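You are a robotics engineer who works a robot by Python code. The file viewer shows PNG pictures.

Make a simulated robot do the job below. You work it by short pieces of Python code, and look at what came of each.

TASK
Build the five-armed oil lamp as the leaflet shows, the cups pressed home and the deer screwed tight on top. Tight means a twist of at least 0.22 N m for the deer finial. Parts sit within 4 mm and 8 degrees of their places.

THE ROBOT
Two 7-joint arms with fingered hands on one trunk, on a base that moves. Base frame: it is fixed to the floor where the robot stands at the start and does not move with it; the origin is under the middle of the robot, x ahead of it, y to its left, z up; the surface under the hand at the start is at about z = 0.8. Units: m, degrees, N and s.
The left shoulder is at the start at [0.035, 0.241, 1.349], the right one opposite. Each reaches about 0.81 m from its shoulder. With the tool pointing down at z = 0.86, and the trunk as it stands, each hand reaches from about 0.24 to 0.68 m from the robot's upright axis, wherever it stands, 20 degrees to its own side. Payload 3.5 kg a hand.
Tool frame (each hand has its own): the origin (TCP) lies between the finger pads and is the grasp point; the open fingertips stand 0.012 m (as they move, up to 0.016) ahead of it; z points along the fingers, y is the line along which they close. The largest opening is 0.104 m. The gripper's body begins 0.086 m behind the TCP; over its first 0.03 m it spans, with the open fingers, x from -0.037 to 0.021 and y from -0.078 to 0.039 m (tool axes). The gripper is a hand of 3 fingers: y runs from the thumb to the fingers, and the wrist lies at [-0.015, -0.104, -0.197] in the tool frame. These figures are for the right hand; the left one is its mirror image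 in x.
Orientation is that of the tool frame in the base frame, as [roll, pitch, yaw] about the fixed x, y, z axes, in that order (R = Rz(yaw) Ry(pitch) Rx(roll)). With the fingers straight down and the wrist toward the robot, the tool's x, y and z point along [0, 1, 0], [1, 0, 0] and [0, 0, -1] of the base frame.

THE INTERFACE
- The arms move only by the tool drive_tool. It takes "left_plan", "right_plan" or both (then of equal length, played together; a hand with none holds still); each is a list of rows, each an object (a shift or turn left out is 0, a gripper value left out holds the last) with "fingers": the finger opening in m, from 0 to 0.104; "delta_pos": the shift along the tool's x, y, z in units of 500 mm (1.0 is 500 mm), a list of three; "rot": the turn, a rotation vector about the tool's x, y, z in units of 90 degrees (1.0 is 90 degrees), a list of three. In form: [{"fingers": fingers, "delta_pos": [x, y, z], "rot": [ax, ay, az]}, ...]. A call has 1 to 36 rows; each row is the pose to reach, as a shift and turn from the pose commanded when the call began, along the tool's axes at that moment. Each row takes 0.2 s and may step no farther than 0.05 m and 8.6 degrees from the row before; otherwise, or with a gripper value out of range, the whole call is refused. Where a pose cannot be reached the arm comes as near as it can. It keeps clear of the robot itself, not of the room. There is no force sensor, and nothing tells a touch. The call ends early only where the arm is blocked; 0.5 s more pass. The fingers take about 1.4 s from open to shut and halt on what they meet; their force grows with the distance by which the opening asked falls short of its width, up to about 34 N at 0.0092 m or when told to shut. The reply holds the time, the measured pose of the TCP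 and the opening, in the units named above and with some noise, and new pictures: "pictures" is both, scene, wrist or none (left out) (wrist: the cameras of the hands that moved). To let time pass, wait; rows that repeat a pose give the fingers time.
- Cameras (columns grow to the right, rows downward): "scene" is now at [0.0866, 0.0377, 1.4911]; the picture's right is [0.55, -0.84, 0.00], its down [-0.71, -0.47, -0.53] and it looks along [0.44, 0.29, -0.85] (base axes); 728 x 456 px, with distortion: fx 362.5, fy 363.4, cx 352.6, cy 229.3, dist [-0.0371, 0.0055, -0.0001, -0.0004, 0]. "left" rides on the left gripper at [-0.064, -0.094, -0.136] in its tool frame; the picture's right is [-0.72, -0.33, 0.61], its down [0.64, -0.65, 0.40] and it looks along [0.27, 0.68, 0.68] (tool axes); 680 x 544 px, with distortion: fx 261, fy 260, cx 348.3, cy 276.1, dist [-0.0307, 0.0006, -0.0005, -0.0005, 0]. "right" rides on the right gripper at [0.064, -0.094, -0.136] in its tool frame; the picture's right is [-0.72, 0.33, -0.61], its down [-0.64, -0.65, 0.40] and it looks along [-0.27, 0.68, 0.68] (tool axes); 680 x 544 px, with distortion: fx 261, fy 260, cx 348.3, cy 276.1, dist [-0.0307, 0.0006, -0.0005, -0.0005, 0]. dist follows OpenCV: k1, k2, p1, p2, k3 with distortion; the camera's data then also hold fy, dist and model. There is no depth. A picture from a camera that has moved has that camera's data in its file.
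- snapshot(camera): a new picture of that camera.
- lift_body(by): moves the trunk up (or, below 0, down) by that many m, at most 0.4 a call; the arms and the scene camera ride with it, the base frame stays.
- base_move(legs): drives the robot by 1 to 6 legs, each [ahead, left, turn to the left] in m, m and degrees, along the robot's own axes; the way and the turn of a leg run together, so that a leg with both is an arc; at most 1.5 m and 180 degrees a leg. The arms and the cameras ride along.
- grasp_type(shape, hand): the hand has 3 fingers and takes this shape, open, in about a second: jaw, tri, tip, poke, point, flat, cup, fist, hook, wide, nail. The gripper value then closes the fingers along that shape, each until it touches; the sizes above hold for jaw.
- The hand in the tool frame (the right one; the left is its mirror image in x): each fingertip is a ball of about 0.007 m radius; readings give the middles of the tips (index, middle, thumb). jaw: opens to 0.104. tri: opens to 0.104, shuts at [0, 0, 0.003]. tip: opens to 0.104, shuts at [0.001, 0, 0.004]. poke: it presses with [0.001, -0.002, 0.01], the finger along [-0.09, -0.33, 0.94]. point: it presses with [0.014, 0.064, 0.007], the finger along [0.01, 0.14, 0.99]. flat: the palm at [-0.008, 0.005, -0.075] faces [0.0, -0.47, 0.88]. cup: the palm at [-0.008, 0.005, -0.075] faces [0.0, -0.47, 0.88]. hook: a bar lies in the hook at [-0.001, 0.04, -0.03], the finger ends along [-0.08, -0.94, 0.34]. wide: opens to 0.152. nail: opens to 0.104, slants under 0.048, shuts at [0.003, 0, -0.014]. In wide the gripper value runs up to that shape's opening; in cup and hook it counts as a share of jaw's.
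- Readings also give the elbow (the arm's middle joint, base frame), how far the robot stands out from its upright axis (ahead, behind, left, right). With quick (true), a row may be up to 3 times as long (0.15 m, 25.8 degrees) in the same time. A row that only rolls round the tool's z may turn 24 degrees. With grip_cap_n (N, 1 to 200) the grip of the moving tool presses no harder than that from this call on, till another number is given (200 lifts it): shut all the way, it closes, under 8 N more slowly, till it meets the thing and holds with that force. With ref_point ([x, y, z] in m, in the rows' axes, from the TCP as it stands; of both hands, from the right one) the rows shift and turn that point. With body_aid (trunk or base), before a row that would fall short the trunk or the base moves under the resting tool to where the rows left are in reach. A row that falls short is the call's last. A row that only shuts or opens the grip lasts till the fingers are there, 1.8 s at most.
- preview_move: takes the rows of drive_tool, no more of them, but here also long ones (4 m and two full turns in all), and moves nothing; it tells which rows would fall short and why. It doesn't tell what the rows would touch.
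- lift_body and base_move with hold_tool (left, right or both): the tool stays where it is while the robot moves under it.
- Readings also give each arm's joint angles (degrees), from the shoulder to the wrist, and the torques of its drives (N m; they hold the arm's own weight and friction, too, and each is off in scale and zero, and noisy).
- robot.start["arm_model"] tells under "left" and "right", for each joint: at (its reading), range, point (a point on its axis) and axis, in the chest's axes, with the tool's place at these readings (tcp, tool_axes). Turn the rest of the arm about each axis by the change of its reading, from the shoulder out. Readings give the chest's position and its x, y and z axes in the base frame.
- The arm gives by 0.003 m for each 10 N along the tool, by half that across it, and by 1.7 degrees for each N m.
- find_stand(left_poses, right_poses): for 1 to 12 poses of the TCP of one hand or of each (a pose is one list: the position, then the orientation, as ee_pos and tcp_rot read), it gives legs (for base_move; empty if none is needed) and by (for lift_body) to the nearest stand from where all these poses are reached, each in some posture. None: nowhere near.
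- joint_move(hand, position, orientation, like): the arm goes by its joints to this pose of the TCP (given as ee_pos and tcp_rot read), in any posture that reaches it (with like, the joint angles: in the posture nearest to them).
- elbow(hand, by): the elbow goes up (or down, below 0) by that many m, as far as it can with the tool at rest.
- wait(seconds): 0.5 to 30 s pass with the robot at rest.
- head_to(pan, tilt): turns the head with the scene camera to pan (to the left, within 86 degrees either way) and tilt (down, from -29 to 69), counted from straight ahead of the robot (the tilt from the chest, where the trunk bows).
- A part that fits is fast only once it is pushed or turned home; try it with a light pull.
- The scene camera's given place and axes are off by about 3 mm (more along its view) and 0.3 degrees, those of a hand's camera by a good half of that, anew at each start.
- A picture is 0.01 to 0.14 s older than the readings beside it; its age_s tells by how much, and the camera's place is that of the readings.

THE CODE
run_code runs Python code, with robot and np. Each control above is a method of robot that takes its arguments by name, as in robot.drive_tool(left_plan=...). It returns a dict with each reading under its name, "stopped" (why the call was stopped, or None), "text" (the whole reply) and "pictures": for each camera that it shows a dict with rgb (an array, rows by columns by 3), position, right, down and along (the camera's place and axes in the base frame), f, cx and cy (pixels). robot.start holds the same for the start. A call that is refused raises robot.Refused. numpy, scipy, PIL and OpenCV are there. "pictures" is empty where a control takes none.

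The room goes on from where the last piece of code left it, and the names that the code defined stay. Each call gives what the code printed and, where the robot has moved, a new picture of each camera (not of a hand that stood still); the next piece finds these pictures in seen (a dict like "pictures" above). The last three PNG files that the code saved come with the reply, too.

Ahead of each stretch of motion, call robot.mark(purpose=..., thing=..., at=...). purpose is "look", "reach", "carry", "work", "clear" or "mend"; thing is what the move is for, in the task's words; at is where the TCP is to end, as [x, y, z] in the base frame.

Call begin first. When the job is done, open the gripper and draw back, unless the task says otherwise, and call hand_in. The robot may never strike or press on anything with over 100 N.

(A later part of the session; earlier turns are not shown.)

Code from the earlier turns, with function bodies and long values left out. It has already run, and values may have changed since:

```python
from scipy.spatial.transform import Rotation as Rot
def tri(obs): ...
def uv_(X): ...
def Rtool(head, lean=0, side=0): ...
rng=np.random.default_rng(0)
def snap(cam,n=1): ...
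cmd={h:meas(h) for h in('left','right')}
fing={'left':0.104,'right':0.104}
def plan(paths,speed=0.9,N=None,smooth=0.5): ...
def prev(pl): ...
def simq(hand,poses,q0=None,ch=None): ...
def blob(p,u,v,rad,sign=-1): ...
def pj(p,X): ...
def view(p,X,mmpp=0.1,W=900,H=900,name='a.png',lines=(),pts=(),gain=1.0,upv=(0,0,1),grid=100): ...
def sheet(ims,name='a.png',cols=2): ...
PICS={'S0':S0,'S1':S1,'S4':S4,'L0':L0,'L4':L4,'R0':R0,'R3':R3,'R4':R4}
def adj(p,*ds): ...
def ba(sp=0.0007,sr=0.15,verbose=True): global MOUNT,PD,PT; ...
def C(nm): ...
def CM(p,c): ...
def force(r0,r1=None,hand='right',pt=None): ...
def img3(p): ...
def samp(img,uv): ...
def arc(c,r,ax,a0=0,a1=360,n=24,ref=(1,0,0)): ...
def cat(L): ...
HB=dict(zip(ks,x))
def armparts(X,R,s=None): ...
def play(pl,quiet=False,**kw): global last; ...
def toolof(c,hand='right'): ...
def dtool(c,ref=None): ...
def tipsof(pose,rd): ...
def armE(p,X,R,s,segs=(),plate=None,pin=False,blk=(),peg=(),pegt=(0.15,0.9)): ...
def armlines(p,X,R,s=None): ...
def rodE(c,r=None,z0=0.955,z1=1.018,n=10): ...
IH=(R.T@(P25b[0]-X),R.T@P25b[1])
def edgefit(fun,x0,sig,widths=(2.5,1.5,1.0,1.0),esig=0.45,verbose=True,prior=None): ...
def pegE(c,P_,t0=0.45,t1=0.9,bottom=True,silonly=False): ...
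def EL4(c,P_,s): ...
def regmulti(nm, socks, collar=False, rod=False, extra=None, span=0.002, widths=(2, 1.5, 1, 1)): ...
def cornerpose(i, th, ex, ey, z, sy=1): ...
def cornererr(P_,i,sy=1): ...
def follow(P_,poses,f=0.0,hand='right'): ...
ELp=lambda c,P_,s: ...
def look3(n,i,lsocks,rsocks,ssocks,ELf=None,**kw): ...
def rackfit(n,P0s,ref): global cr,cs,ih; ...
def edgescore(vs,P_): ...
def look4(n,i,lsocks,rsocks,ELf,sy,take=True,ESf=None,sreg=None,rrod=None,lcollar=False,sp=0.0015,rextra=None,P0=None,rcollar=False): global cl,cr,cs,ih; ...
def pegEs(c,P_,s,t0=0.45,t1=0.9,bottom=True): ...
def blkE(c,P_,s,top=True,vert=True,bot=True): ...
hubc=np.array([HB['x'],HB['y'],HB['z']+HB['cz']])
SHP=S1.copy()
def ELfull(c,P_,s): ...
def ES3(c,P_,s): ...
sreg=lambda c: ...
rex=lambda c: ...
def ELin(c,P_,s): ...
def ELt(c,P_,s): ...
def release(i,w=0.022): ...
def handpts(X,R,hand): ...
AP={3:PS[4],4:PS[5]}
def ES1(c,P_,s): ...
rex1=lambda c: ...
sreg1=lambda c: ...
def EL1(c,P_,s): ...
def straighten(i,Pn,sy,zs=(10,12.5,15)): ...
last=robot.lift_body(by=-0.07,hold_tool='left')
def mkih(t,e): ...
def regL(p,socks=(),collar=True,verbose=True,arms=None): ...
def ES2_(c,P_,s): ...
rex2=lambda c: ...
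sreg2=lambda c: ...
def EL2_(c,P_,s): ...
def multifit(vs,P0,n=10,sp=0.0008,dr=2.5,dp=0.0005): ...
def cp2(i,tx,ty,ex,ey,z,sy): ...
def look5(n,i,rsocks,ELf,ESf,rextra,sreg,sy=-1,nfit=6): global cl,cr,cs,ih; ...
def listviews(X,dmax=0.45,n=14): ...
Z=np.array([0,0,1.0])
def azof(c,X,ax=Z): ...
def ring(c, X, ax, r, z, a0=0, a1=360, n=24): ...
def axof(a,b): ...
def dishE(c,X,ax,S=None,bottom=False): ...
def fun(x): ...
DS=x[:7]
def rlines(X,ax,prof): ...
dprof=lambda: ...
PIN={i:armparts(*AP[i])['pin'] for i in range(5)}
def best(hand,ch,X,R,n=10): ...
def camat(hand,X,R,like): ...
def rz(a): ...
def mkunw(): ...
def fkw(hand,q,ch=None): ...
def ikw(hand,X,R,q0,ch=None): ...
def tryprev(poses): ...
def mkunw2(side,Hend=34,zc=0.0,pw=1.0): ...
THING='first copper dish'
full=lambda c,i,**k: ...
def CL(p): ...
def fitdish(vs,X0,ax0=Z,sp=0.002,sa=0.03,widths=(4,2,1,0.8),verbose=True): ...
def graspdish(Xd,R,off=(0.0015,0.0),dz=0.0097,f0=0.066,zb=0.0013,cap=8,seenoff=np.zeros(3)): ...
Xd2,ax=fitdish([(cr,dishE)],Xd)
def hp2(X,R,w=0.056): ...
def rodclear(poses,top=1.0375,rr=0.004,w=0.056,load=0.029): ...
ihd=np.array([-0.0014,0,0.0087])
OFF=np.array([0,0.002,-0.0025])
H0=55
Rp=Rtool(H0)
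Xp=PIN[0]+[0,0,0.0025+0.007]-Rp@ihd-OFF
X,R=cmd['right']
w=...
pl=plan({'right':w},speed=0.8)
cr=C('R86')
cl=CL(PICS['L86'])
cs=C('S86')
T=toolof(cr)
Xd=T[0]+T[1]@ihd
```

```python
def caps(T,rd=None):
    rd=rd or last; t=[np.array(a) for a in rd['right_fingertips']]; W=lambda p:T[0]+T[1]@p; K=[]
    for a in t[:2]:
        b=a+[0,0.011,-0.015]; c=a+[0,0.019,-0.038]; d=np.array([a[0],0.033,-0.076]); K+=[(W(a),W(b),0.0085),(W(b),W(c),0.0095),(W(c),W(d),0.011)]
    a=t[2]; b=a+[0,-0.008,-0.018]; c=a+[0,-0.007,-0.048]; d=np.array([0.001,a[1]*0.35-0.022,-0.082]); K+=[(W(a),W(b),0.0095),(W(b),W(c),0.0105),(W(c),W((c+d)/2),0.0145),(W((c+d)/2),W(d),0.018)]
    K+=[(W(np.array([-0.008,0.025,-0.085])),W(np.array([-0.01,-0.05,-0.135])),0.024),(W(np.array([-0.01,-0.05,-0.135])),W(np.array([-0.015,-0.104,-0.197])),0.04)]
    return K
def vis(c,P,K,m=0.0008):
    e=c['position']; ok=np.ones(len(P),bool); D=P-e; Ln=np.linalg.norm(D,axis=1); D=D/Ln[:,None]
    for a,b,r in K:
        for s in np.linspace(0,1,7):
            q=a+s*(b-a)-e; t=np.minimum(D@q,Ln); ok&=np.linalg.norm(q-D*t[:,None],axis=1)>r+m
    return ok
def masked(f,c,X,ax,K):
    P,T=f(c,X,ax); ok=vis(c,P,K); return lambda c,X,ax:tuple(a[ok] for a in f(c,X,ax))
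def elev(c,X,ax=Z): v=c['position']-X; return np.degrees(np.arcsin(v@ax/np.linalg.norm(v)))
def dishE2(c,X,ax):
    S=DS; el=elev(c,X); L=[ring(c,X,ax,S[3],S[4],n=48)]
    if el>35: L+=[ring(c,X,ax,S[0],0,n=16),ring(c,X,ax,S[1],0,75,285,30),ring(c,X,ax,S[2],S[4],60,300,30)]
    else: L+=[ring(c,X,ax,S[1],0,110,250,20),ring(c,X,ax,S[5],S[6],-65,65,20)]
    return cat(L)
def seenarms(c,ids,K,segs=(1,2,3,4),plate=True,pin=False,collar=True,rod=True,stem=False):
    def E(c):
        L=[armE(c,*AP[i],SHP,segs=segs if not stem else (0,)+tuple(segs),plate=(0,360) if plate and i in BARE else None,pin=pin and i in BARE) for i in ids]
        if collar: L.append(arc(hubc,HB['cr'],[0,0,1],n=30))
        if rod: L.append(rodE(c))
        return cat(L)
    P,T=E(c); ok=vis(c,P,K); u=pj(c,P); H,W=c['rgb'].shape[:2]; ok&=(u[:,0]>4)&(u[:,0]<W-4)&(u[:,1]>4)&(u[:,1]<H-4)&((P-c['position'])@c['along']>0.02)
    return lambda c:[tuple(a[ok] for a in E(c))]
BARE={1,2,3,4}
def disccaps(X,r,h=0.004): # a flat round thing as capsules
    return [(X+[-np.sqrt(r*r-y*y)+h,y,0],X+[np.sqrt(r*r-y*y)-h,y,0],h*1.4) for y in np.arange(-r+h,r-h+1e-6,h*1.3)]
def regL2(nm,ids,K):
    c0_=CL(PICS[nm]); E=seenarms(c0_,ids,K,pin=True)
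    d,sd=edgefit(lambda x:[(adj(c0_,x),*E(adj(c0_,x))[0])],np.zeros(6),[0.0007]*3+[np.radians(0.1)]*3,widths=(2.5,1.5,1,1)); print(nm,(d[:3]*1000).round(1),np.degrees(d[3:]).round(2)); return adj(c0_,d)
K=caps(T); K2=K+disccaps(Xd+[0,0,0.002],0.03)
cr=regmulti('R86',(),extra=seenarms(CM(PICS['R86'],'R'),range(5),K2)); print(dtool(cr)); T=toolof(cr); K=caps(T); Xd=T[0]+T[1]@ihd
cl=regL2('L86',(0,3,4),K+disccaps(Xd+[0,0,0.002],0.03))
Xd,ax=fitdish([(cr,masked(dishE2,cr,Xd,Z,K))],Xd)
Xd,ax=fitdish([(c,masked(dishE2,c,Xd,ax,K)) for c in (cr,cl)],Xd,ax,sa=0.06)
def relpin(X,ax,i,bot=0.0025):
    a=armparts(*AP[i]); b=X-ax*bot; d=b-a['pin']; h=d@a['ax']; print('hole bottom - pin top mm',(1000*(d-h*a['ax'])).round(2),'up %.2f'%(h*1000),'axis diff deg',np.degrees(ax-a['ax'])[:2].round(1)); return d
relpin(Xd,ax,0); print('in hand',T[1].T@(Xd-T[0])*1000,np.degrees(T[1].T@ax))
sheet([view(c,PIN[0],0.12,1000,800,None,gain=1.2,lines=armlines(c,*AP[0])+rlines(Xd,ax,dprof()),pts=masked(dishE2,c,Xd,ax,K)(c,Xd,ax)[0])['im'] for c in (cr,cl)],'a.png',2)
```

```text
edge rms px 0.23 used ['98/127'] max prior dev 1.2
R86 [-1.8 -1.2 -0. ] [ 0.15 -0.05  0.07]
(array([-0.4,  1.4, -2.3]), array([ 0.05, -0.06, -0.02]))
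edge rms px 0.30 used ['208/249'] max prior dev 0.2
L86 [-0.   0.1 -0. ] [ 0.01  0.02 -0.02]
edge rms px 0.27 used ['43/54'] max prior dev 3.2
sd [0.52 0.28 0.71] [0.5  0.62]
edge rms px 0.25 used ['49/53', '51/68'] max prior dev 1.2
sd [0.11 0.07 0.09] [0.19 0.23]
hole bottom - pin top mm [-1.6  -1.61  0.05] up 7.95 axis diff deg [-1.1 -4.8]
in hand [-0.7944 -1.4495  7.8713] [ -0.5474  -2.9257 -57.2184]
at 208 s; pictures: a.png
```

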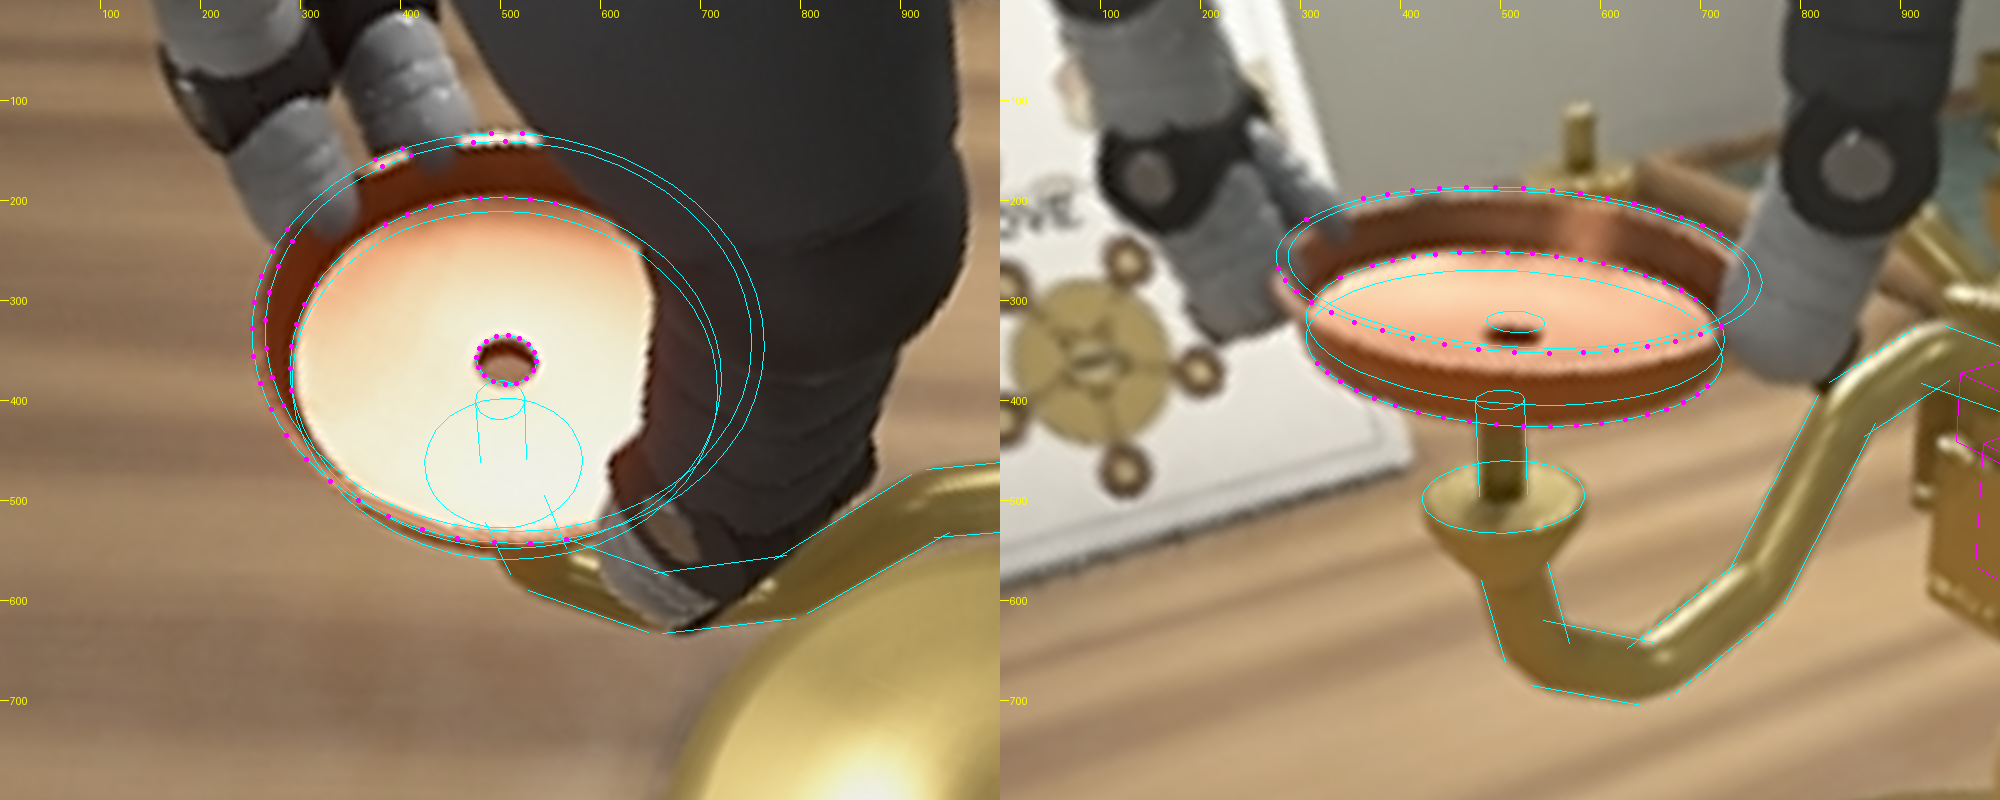

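```python
def escore(L):
    S=[]
    for c,P,Tn in L:
        uv=pj(c,P); t=pj(c,P+1e-4*Tn)-uv; t/=np.linalg.norm(t,axis=1)[:,None]; n=np.c_[-t[:,1],t[:,0]]
        if 'sq' not in c: c['sq']=np.sqrt(np.clip(img3(c),0,None))*16
        q=uv[:,None,:]; g=np.linalg.norm(samp(c['sq'],q+0.5*n[:,None,:])-samp(c['sq'],q-0.5*n[:,None,:]),axis=2); S.append(np.minimum(g,50).ravel())
    return float(np.concatenate(S).mean())
def fitrev(vs,X0,ax0=Z,n=12,dp=0.0012,da=0.05,sp=0.003,sa=0.08,widths=(2.5,1.5,1,0.8)):
    a0=np.array([ax0[0]/ax0[2],ax0[1]/ax0[2]]); fun=lambda x:[(c,*f(c,X0+x[:3],axof(*(a0+x[3:])))) for c,f in vs]; res=[]
    for k in range(n):
        x0=np.zeros(5) if k==0 else np.r_[rng.normal(0,dp,3),rng.normal(0,da,2)]
        x,sd=edgefit(fun,x0,[sp]*3+[sa]*2,widths=widths,prior=np.zeros(5),verbose=False); res.append((escore(fun(x)),x,sd))
    res.sort(key=lambda t:-t[0]); s,x,sd=res[0]; print('scores',[round(r[0],1) for r in res],'sd',(sd[:3]*1000).round(2),np.degrees(sd[3:]).round(1))
    return X0+x[:3],axof(*(a0+x[3:]))
def dishE2(c,X,ax):
    S=DS; el=elev(c,X)
    if el>35: L=[ring(c,X,ax,S[3],S[4],n=48),ring(c,X,ax,S[0],0,n=16),ring(c,X,ax,S[1],0,75,285,30),ring(c,X,ax,S[2],S[4],60,300,30)]
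    else: L=[ring(c,X,ax,S[3],S[4],-85,85,24),ring(c,X,ax,S[2],S[4],110,250,16),ring(c,X,ax,S[1],0,110,250,20),ring(c,X,ax,S[5],S[6],-65,65,20)]
    return cat(L)
vs=[(c,masked(dishE2,c,Xd,ax,K)) for c in (cr,cl)]
Xd,ax=fitrev(vs,Xd-[0,0,0.001],ax)
relpin(Xd,ax,0); print('in hand',T[1].T@(Xd-T[0])*1000,np.degrees(T[1].T@ax))
sheet([view(c,PIN[0],0.08,1000,800,None,gain=1.2,lines=armlines(c,*AP[0])+rlines(Xd,ax,dprof()),pts=f(c,Xd,ax)[0])['im'] for c,f in vs]+[view(c,PIN[0],0.08,1000,800,None,gain=1.2)['im'] for c,f in vs],'a.png',2)
```

```text
scores [40.4, 40.3, 40.2, 40.1, 38.7, 38.4, 36.9, 36.8, 36.6, 36.3, 35.2, 28.7] sd [0.11 0.07 0.08] [0.2 0.2]
hole bottom - pin top mm [-1.64 -1.7   0.05] up 8.06 axis diff deg [-1.  -4.6]
in hand [-0.7986 -1.5351  7.7583] [ -0.4839  -2.6931 -57.2304]
at 208 s; pictures: a.png
```

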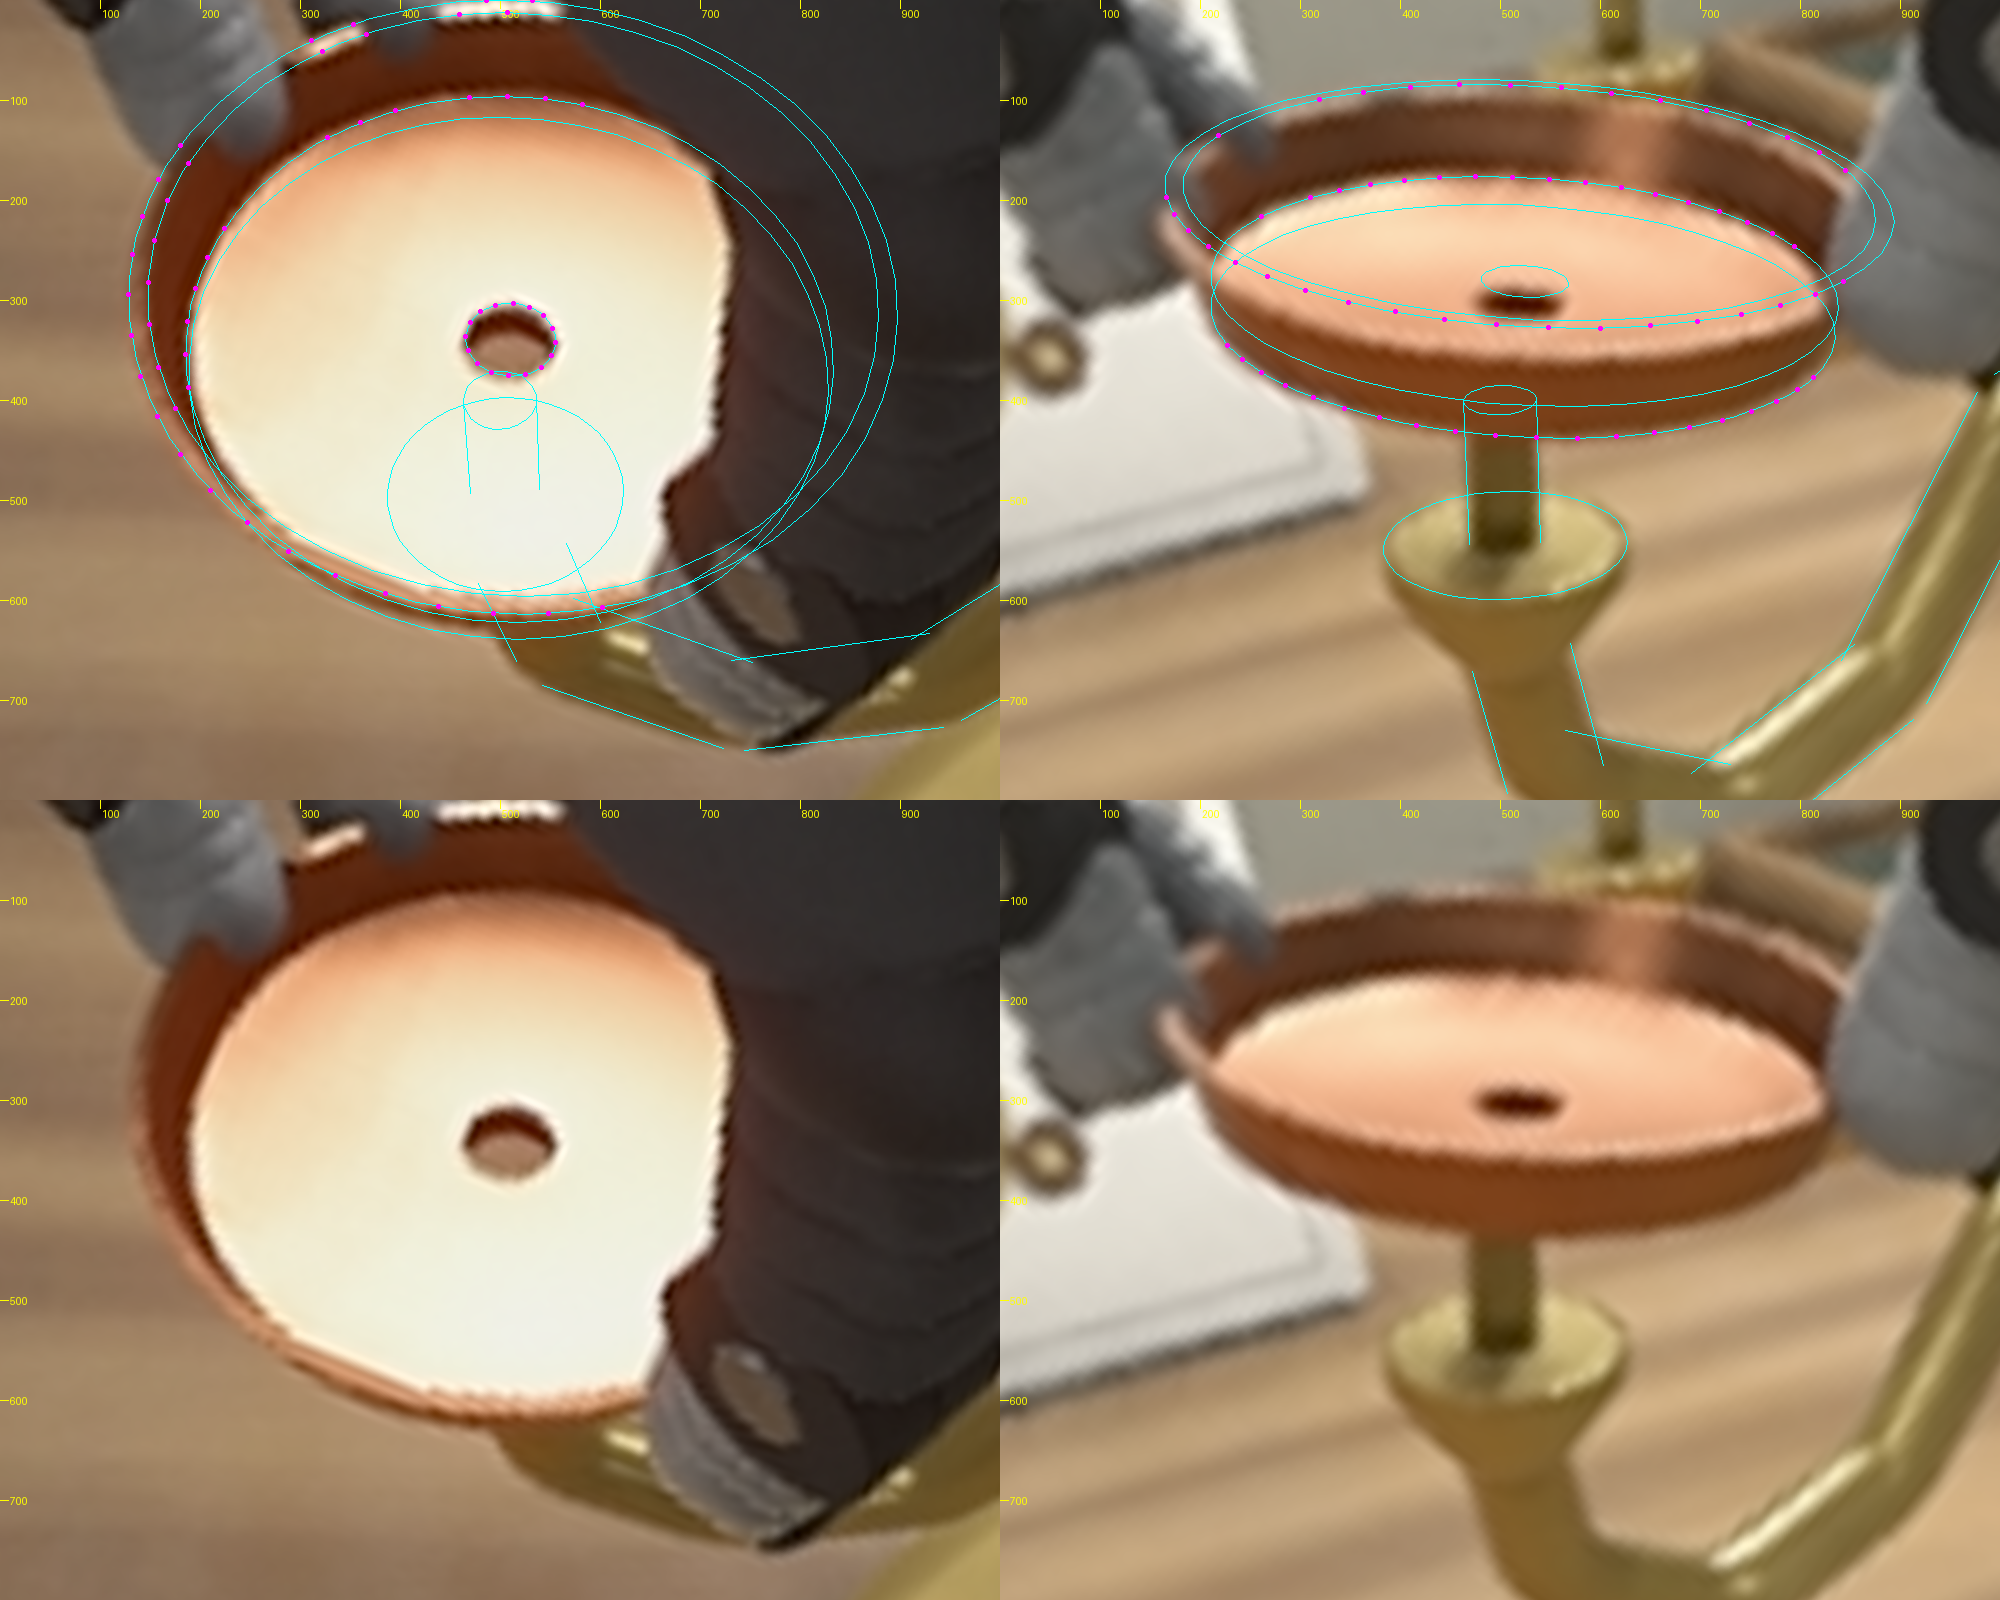

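```python
DS=np.array([3.4,24.5,26.7,28.1,6.5,24.8,-0.8,1.2]) # hole r, floor r, rim in, rim out, rim z, lower edge r, z, floor edge z
def dishE2(c,X,ax,S=None):
    S=DS if S is None else S; el=elev(c,X)
    if el>35: L=[ring(c,X,ax,S[3],S[4],n=48),ring(c,X,ax,S[0],0,n=16),ring(c,X,ax,S[1],S[7],75,285,30),ring(c,X,ax,S[2],S[4],60,300,30)]
    else: L=[ring(c,X,ax,S[3],S[4],-85,85,24),ring(c,X,ax,S[2],S[4],110,250,16),ring(c,X,ax,S[1],S[7],110,250,20),ring(c,X,ax,S[5],S[6],-65,65,20),ring(c,X,ax,S[0],0,n=16)]
    return cat(L)
dprof=lambda:[(DS[0],0),(DS[1],DS[7]),(DS[2],DS[4]),(DS[3],DS[4]),(DS[5],DS[6])]
hb_=tri([(cr,blob(PICS['R86'],*pj(cr,Xd),7)),(cl,pj(cl,Xd-[0,0,0.0019]))]) if False else Xd-[0.0,0,0.0012]
tv=[('R64','d1'),('R7','d1'),('R5','d1'),('R5','d5'),('R63','d1'),('R65','d1')]; tc=[C(n) for n,k in tv]; t0=[]
for c,(n,k) in zip(tc,tv):
    b=blob(PICS[n],*pj(c,PT[k]),12); d=(PT[k]-c['position'])@c['along']; e=(np.array(b)-pj(c,PT[k]))*d/c['f']; t0.append(PT[k]+e[0]*c['right']+e[1]*c['down'])
oks=[vis(c,dishE2(c,hb_,ax)[0],K) for c in (cr,cl)]
def fun(x):
    S=x[:8]; X=hb_+x[8:11]; a=axof(*x[11:13]); out=[(c,*(q[ok] for q in dishE2(c,X,a,S))) for c,ok in zip((cr,cl),oks)]
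    for j,c in enumerate(tc): out.append((c,*dishE2(c,t0[j]+x[13+2*j]*c['right']+x[14+2*j]*c['down'],Z,S)))
    return out
res=[]
for k in range(6):
    x0=np.r_[DS,np.zeros(3),ax[:2],np.zeros(12)]
    if k: x0[8:11]+=rng.normal(0,0.0007,3); x0[[4,6,7]]+=rng.normal(0,0.5,3)
    x,sd=edgefit(fun,x0,np.r_[[1.0]*8,[0.002]*3,[0.05]*2,[0.001]*12],widths=(2.5,1.5,0.8,0.7),verbose=False); res.append((escore(fun(x)[:2]),x,sd))
res.sort(key=lambda t:-t[0]); print([round(r[0],1) for r in res]); s,x,sd=res[0]; print(x[:8],sd[:8]); DS=x[:8]; Xd=hb_+x[8:11]; ax=axof(*x[11:13])
relpin(Xd,ax,0); print('in hand',T[1].T@(Xd-T[0])*1000,np.degrees(T[1].T@ax))
sheet([view(c,PIN[0],0.08,1000,800,None,gain=1.2,lines=armlines(c,*AP[0])+rlines(Xd,ax,dprof()))['im'] for c in (cr,cl)]+[view(c,t0[j],0.08,1000,800,None,gain=1.2,lines=rlines(t0[j]+x[13+2*j]*c['right']+x[14+2*j]*c['down'],Z,dprof()))['im'] for j,c in list(enumerate(tc))[:3:2]],'a.png',2)
```

```text
[46.5, 46.4, 46.4, 46.4, 46.4, 46.3]
[ 3.3892 24.0352 27.0996 27.6829  6.9868 24.6793 -0.3963  1.7209] [0.0268 0.0332 0.0313 0.0214 0.0697 0.4144 0.3003 0.0919]
hole bottom - pin top mm [-0.62 -1.12  0.04] up 6.20 axis diff deg [-1.9 -4.3]
in hand [-1.3093 -0.5374  9.6377] [  0.407   -2.9909 -57.2162]
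at 208 s; pictures: a.png
```

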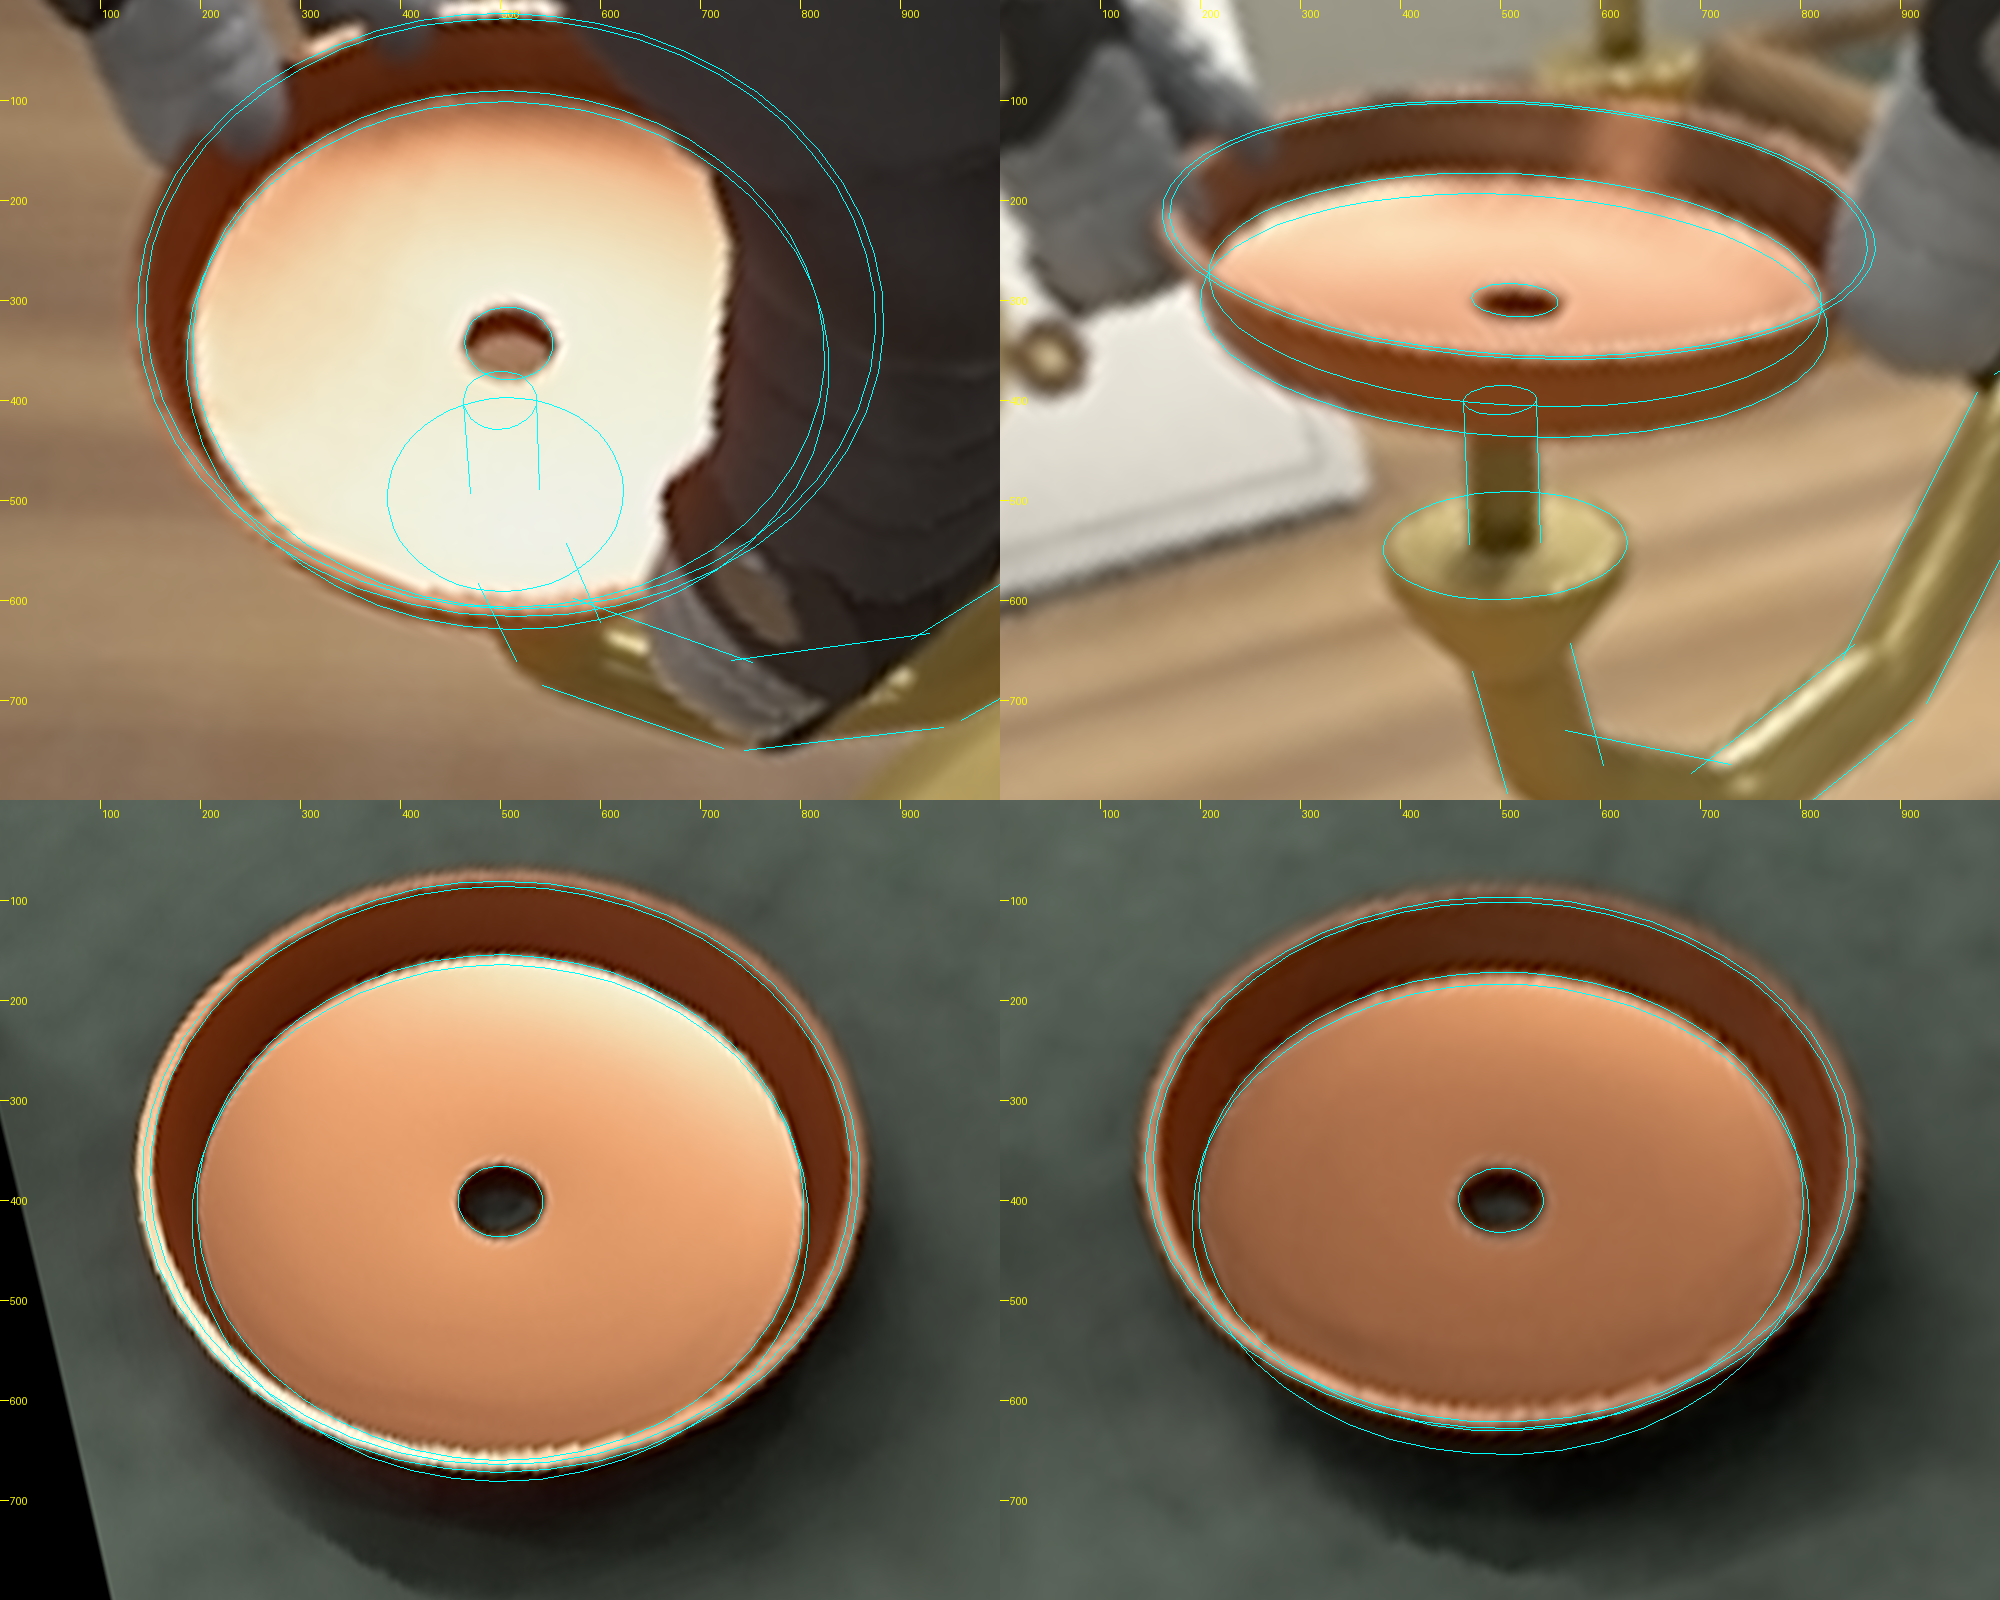

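```python
DS[2:5]=[26.9,28.15,7.2]; DT=0.003
def rotto(a,b):
    v=np.cross(a,b); s=np.linalg.norm(v); return Rot.from_rotvec(v/s*np.arcsin(min(1,s))).as_matrix() if s>1e-9 else np.eye(3)
def moveto(Xs,axs,goals,f=None):
    # the held thing's point Xs / axis axs go to each (X,ax)
    X,R=cmd['right']; f=fing['right'] if f is None else f; out=[]
    for Xg,ag in goals:
        dR=rotto(axs,ag/np.linalg.norm(ag)); out.append((Xg+dR@(X-Xs),dR@R,f))
    return {'right':out}
def lookdish(n,i,Xd0,ax0,scene=False,ids=range(5),nfit=5,lids=(0,3,4)):
    global cr,cl,cs,T,K,IH
    PICS['R%d'%n]=snap('right',5); PICS['L%d'%n]=snap('left',6); PICS['S%d'%n]=snap('scene',6)
    cr=CM(PICS['R%d'%n],'R'); T=toolof(cr); K2=caps(T)+disccaps(T[0]+T[1]@IH[0]+[0,0,0.002],0.03)+DONE()
    cr=regmulti('R%d'%n,(),extra=seenarms(cr,ids,K2)); print('seen-cmd',dtool(cr)); T=toolof(cr); K=caps(T); X=T[0]+T[1]@IH[0]; ax=T[1]@IH[1]
    K2=K+disccaps(X+[0,0,0.002],0.03)+DONE(); cl=regL2('L%d'%n,lids,K2); cams=[cr,cl]
    if scene: cs=regmulti('S%d'%n,(),extra=seenarms(CM(PICS['S%d'%n],'S'),ids,K2,rod=False),span=0.0015); cams.append(cs)
    vs=[(c,masked(dishE2,c,X,ax,K+DONE()+[(hubc,PT['rod'],0.004)])) for c in cams]; X,ax=fitrev(vs,X,ax,n=nfit,dp=0.0008,da=0.03)
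    relpin(X,ax,i,DT); IH=(T[1].T@(X-T[0]),T[1].T@ax); print('in hand',(IH[0]*1000).round(1),np.degrees(IH[1][:2]).round(1))
    sheet([view(c,PIN[i],0.09,900,720,None,gain=1.2,lines=armlines(c,*AP[i])+rlines(X,ax,dprof()))['im'] for c in cams]+[view(c,PIN[i],0.09,900,720,None,gain=1.2)['im'] for c in cams[:4-len(cams)]],'a.png',2)
    return X,ax
PLACED={}
def DONE(): return [k for i,v in PLACED.items() for k in v]
IH=(T[1].T@(Xd-T[0]),T[1].T@ax)
def onpin(i,h): a=armparts(*AP[i]); return a['pin']+a['ax']*(h+DT),a['ax']   # h: hole bottom above the pin top
Xg,ag=onpin(0,0); am=(ag*0.7+ax*0.3)
pl=moveto(Xd,ax,[(onpin(0,0.003)[0],am),(onpin(0,0.0005)[0],am),(onpin(0,-0.0012)[0],am)])
robot.mark(purpose='carry',thing=THING,at=pl['right'][-1][0].tolist())
r0=last; play(pl); print(force(r0)[0])
Xd,ax=lookdish(87,0,None,None)
```

```text
right pos [0.2972 0.499  0.9665] meas-cmd mm [ 0.5  0.7 -2. ] rot [ 0.1   0.08 -0.06] w 0.0475 q [42.3, 12.4, -60.3, 93.6, 11.3, -86.1, 59.1] tq [10.75, -1.84, 4.96, 3.33, -0.5, 0.61, -0.04] elbow [0.3629, 0.1582, 1.1315]
t 208.8 chest [0.0025, 0.1398, 1.3507] stopped None
[-0.0205  0.1757 -0.0324]
edge rms px 0.29 used ['91/113'] max prior dev 1.2
R87 [-1.6 -1.8  1.4] [-0.03 -0.04  0.  ]
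seen-cmd (array([-0.4,  2.6, -3.1]), array([0.2 , 0.06, 0.06]))
edge rms px 0.30 used ['205/247'] max prior dev 0.6
L87 [0.3 0.2 0.3] [ 0.    0.03 -0.06]
scores [43.8, 43.2, 43.2, 43.2, 43.0] sd [0.11 0.06 0.08] [0.2 0.2]
hole bottom - pin top mm [-0.19  1.34 -0.05] up -1.95 axis diff deg [-0.9 -1.8]
in hand [-1.2 -0.8  9.7] [ 0.5 -3.5]
at 209 s; pictures: scene, right, a.png
```

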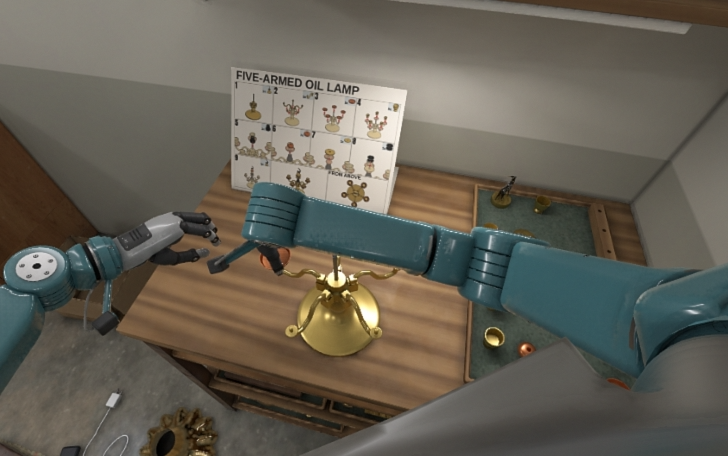

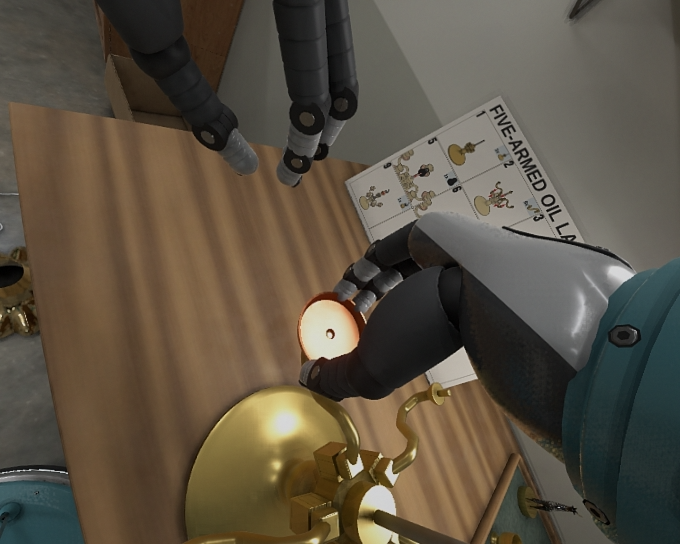

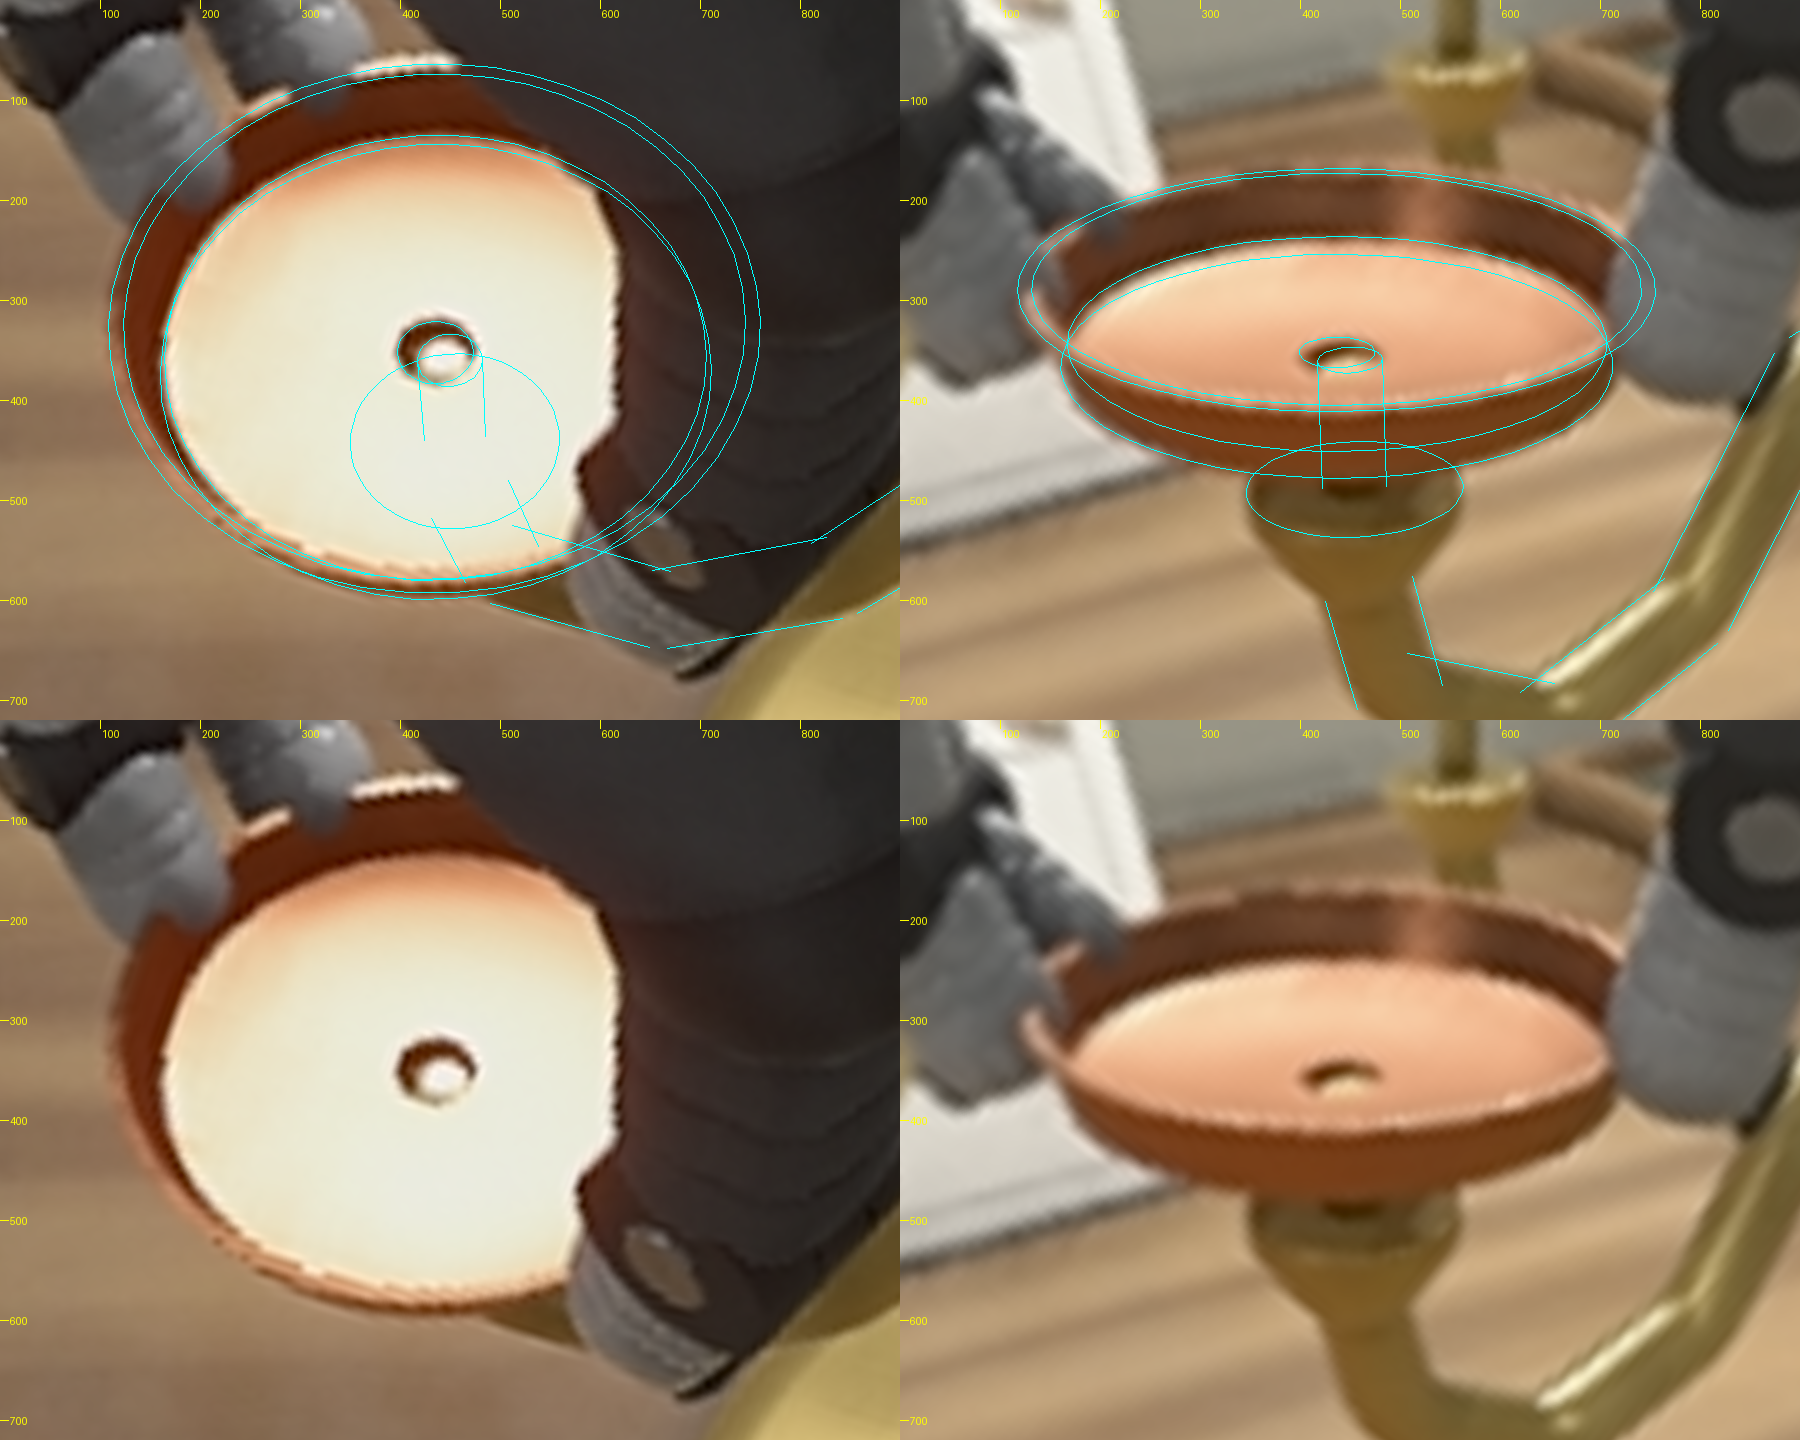

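```python
ag=onpin(0,0)[1]; am=ag*0.7+ax*0.3; c_=np.array([0,0.0003,0])
pl=moveto(Xd,ax,[(onpin(0,-0.003)[0]+c_,am),(onpin(0,-0.007)[0]+c_,am),(onpin(0,-0.011)[0]+c_,am),(onpin(0,-0.013)[0]+c_,am)])
robot.mark(purpose='carry',thing=THING,at=pl['right'][-1][0].tolist())
r0=last; play(pl); print(force(r0)[0]); BARE.discard(0)
Xd,ax=lookdish(88,0,None,None)
```

```text
right pos [0.2976 0.4968 0.9564] meas-cmd mm [ 0.5 -0.4 -1.1] rot [ 0.   -0.18  0.05] w 0.0471 q [42.0, 12.0, -60.3, 91.6, 11.8, -85.4, 58.4] tq [10.43, -0.58, 4.95, 3.45, -0.42, 0.56, -0.08] elbow [0.3577, 0.1573, 1.1264]
t 209.9 chest [0.0023, 0.1396, 1.3507] stopped None
[0.0302 0.3796 0.2695]
edge rms px 0.25 used ['91/115'] max prior dev 1.7
R88 [-2.6 -0.7  2.2] [0.03 0.04 0.02]
seen-cmd (array([ 0. ,  1.7, -3.3]), array([-0.02, -0.27,  0.18]))
edge rms px 0.31 used ['200/241'] max prior dev 0.6
L88 [0.4 0.2 0.2] [ 0.03  0.   -0.05]
scores [44.2, 40.1, 40.0, 31.1, 23.2] sd [0.11 0.06 0.08] [0.2 0.2]
hole bottom - pin top mm [ 0.56  0.85 -0.03] up -10.79 axis diff deg [-1.7 -2.6]
in hand [-0.4  0.1  7.3] [ 0.1 -6. ]
at 210 s; pictures: scene, right, a.png
```

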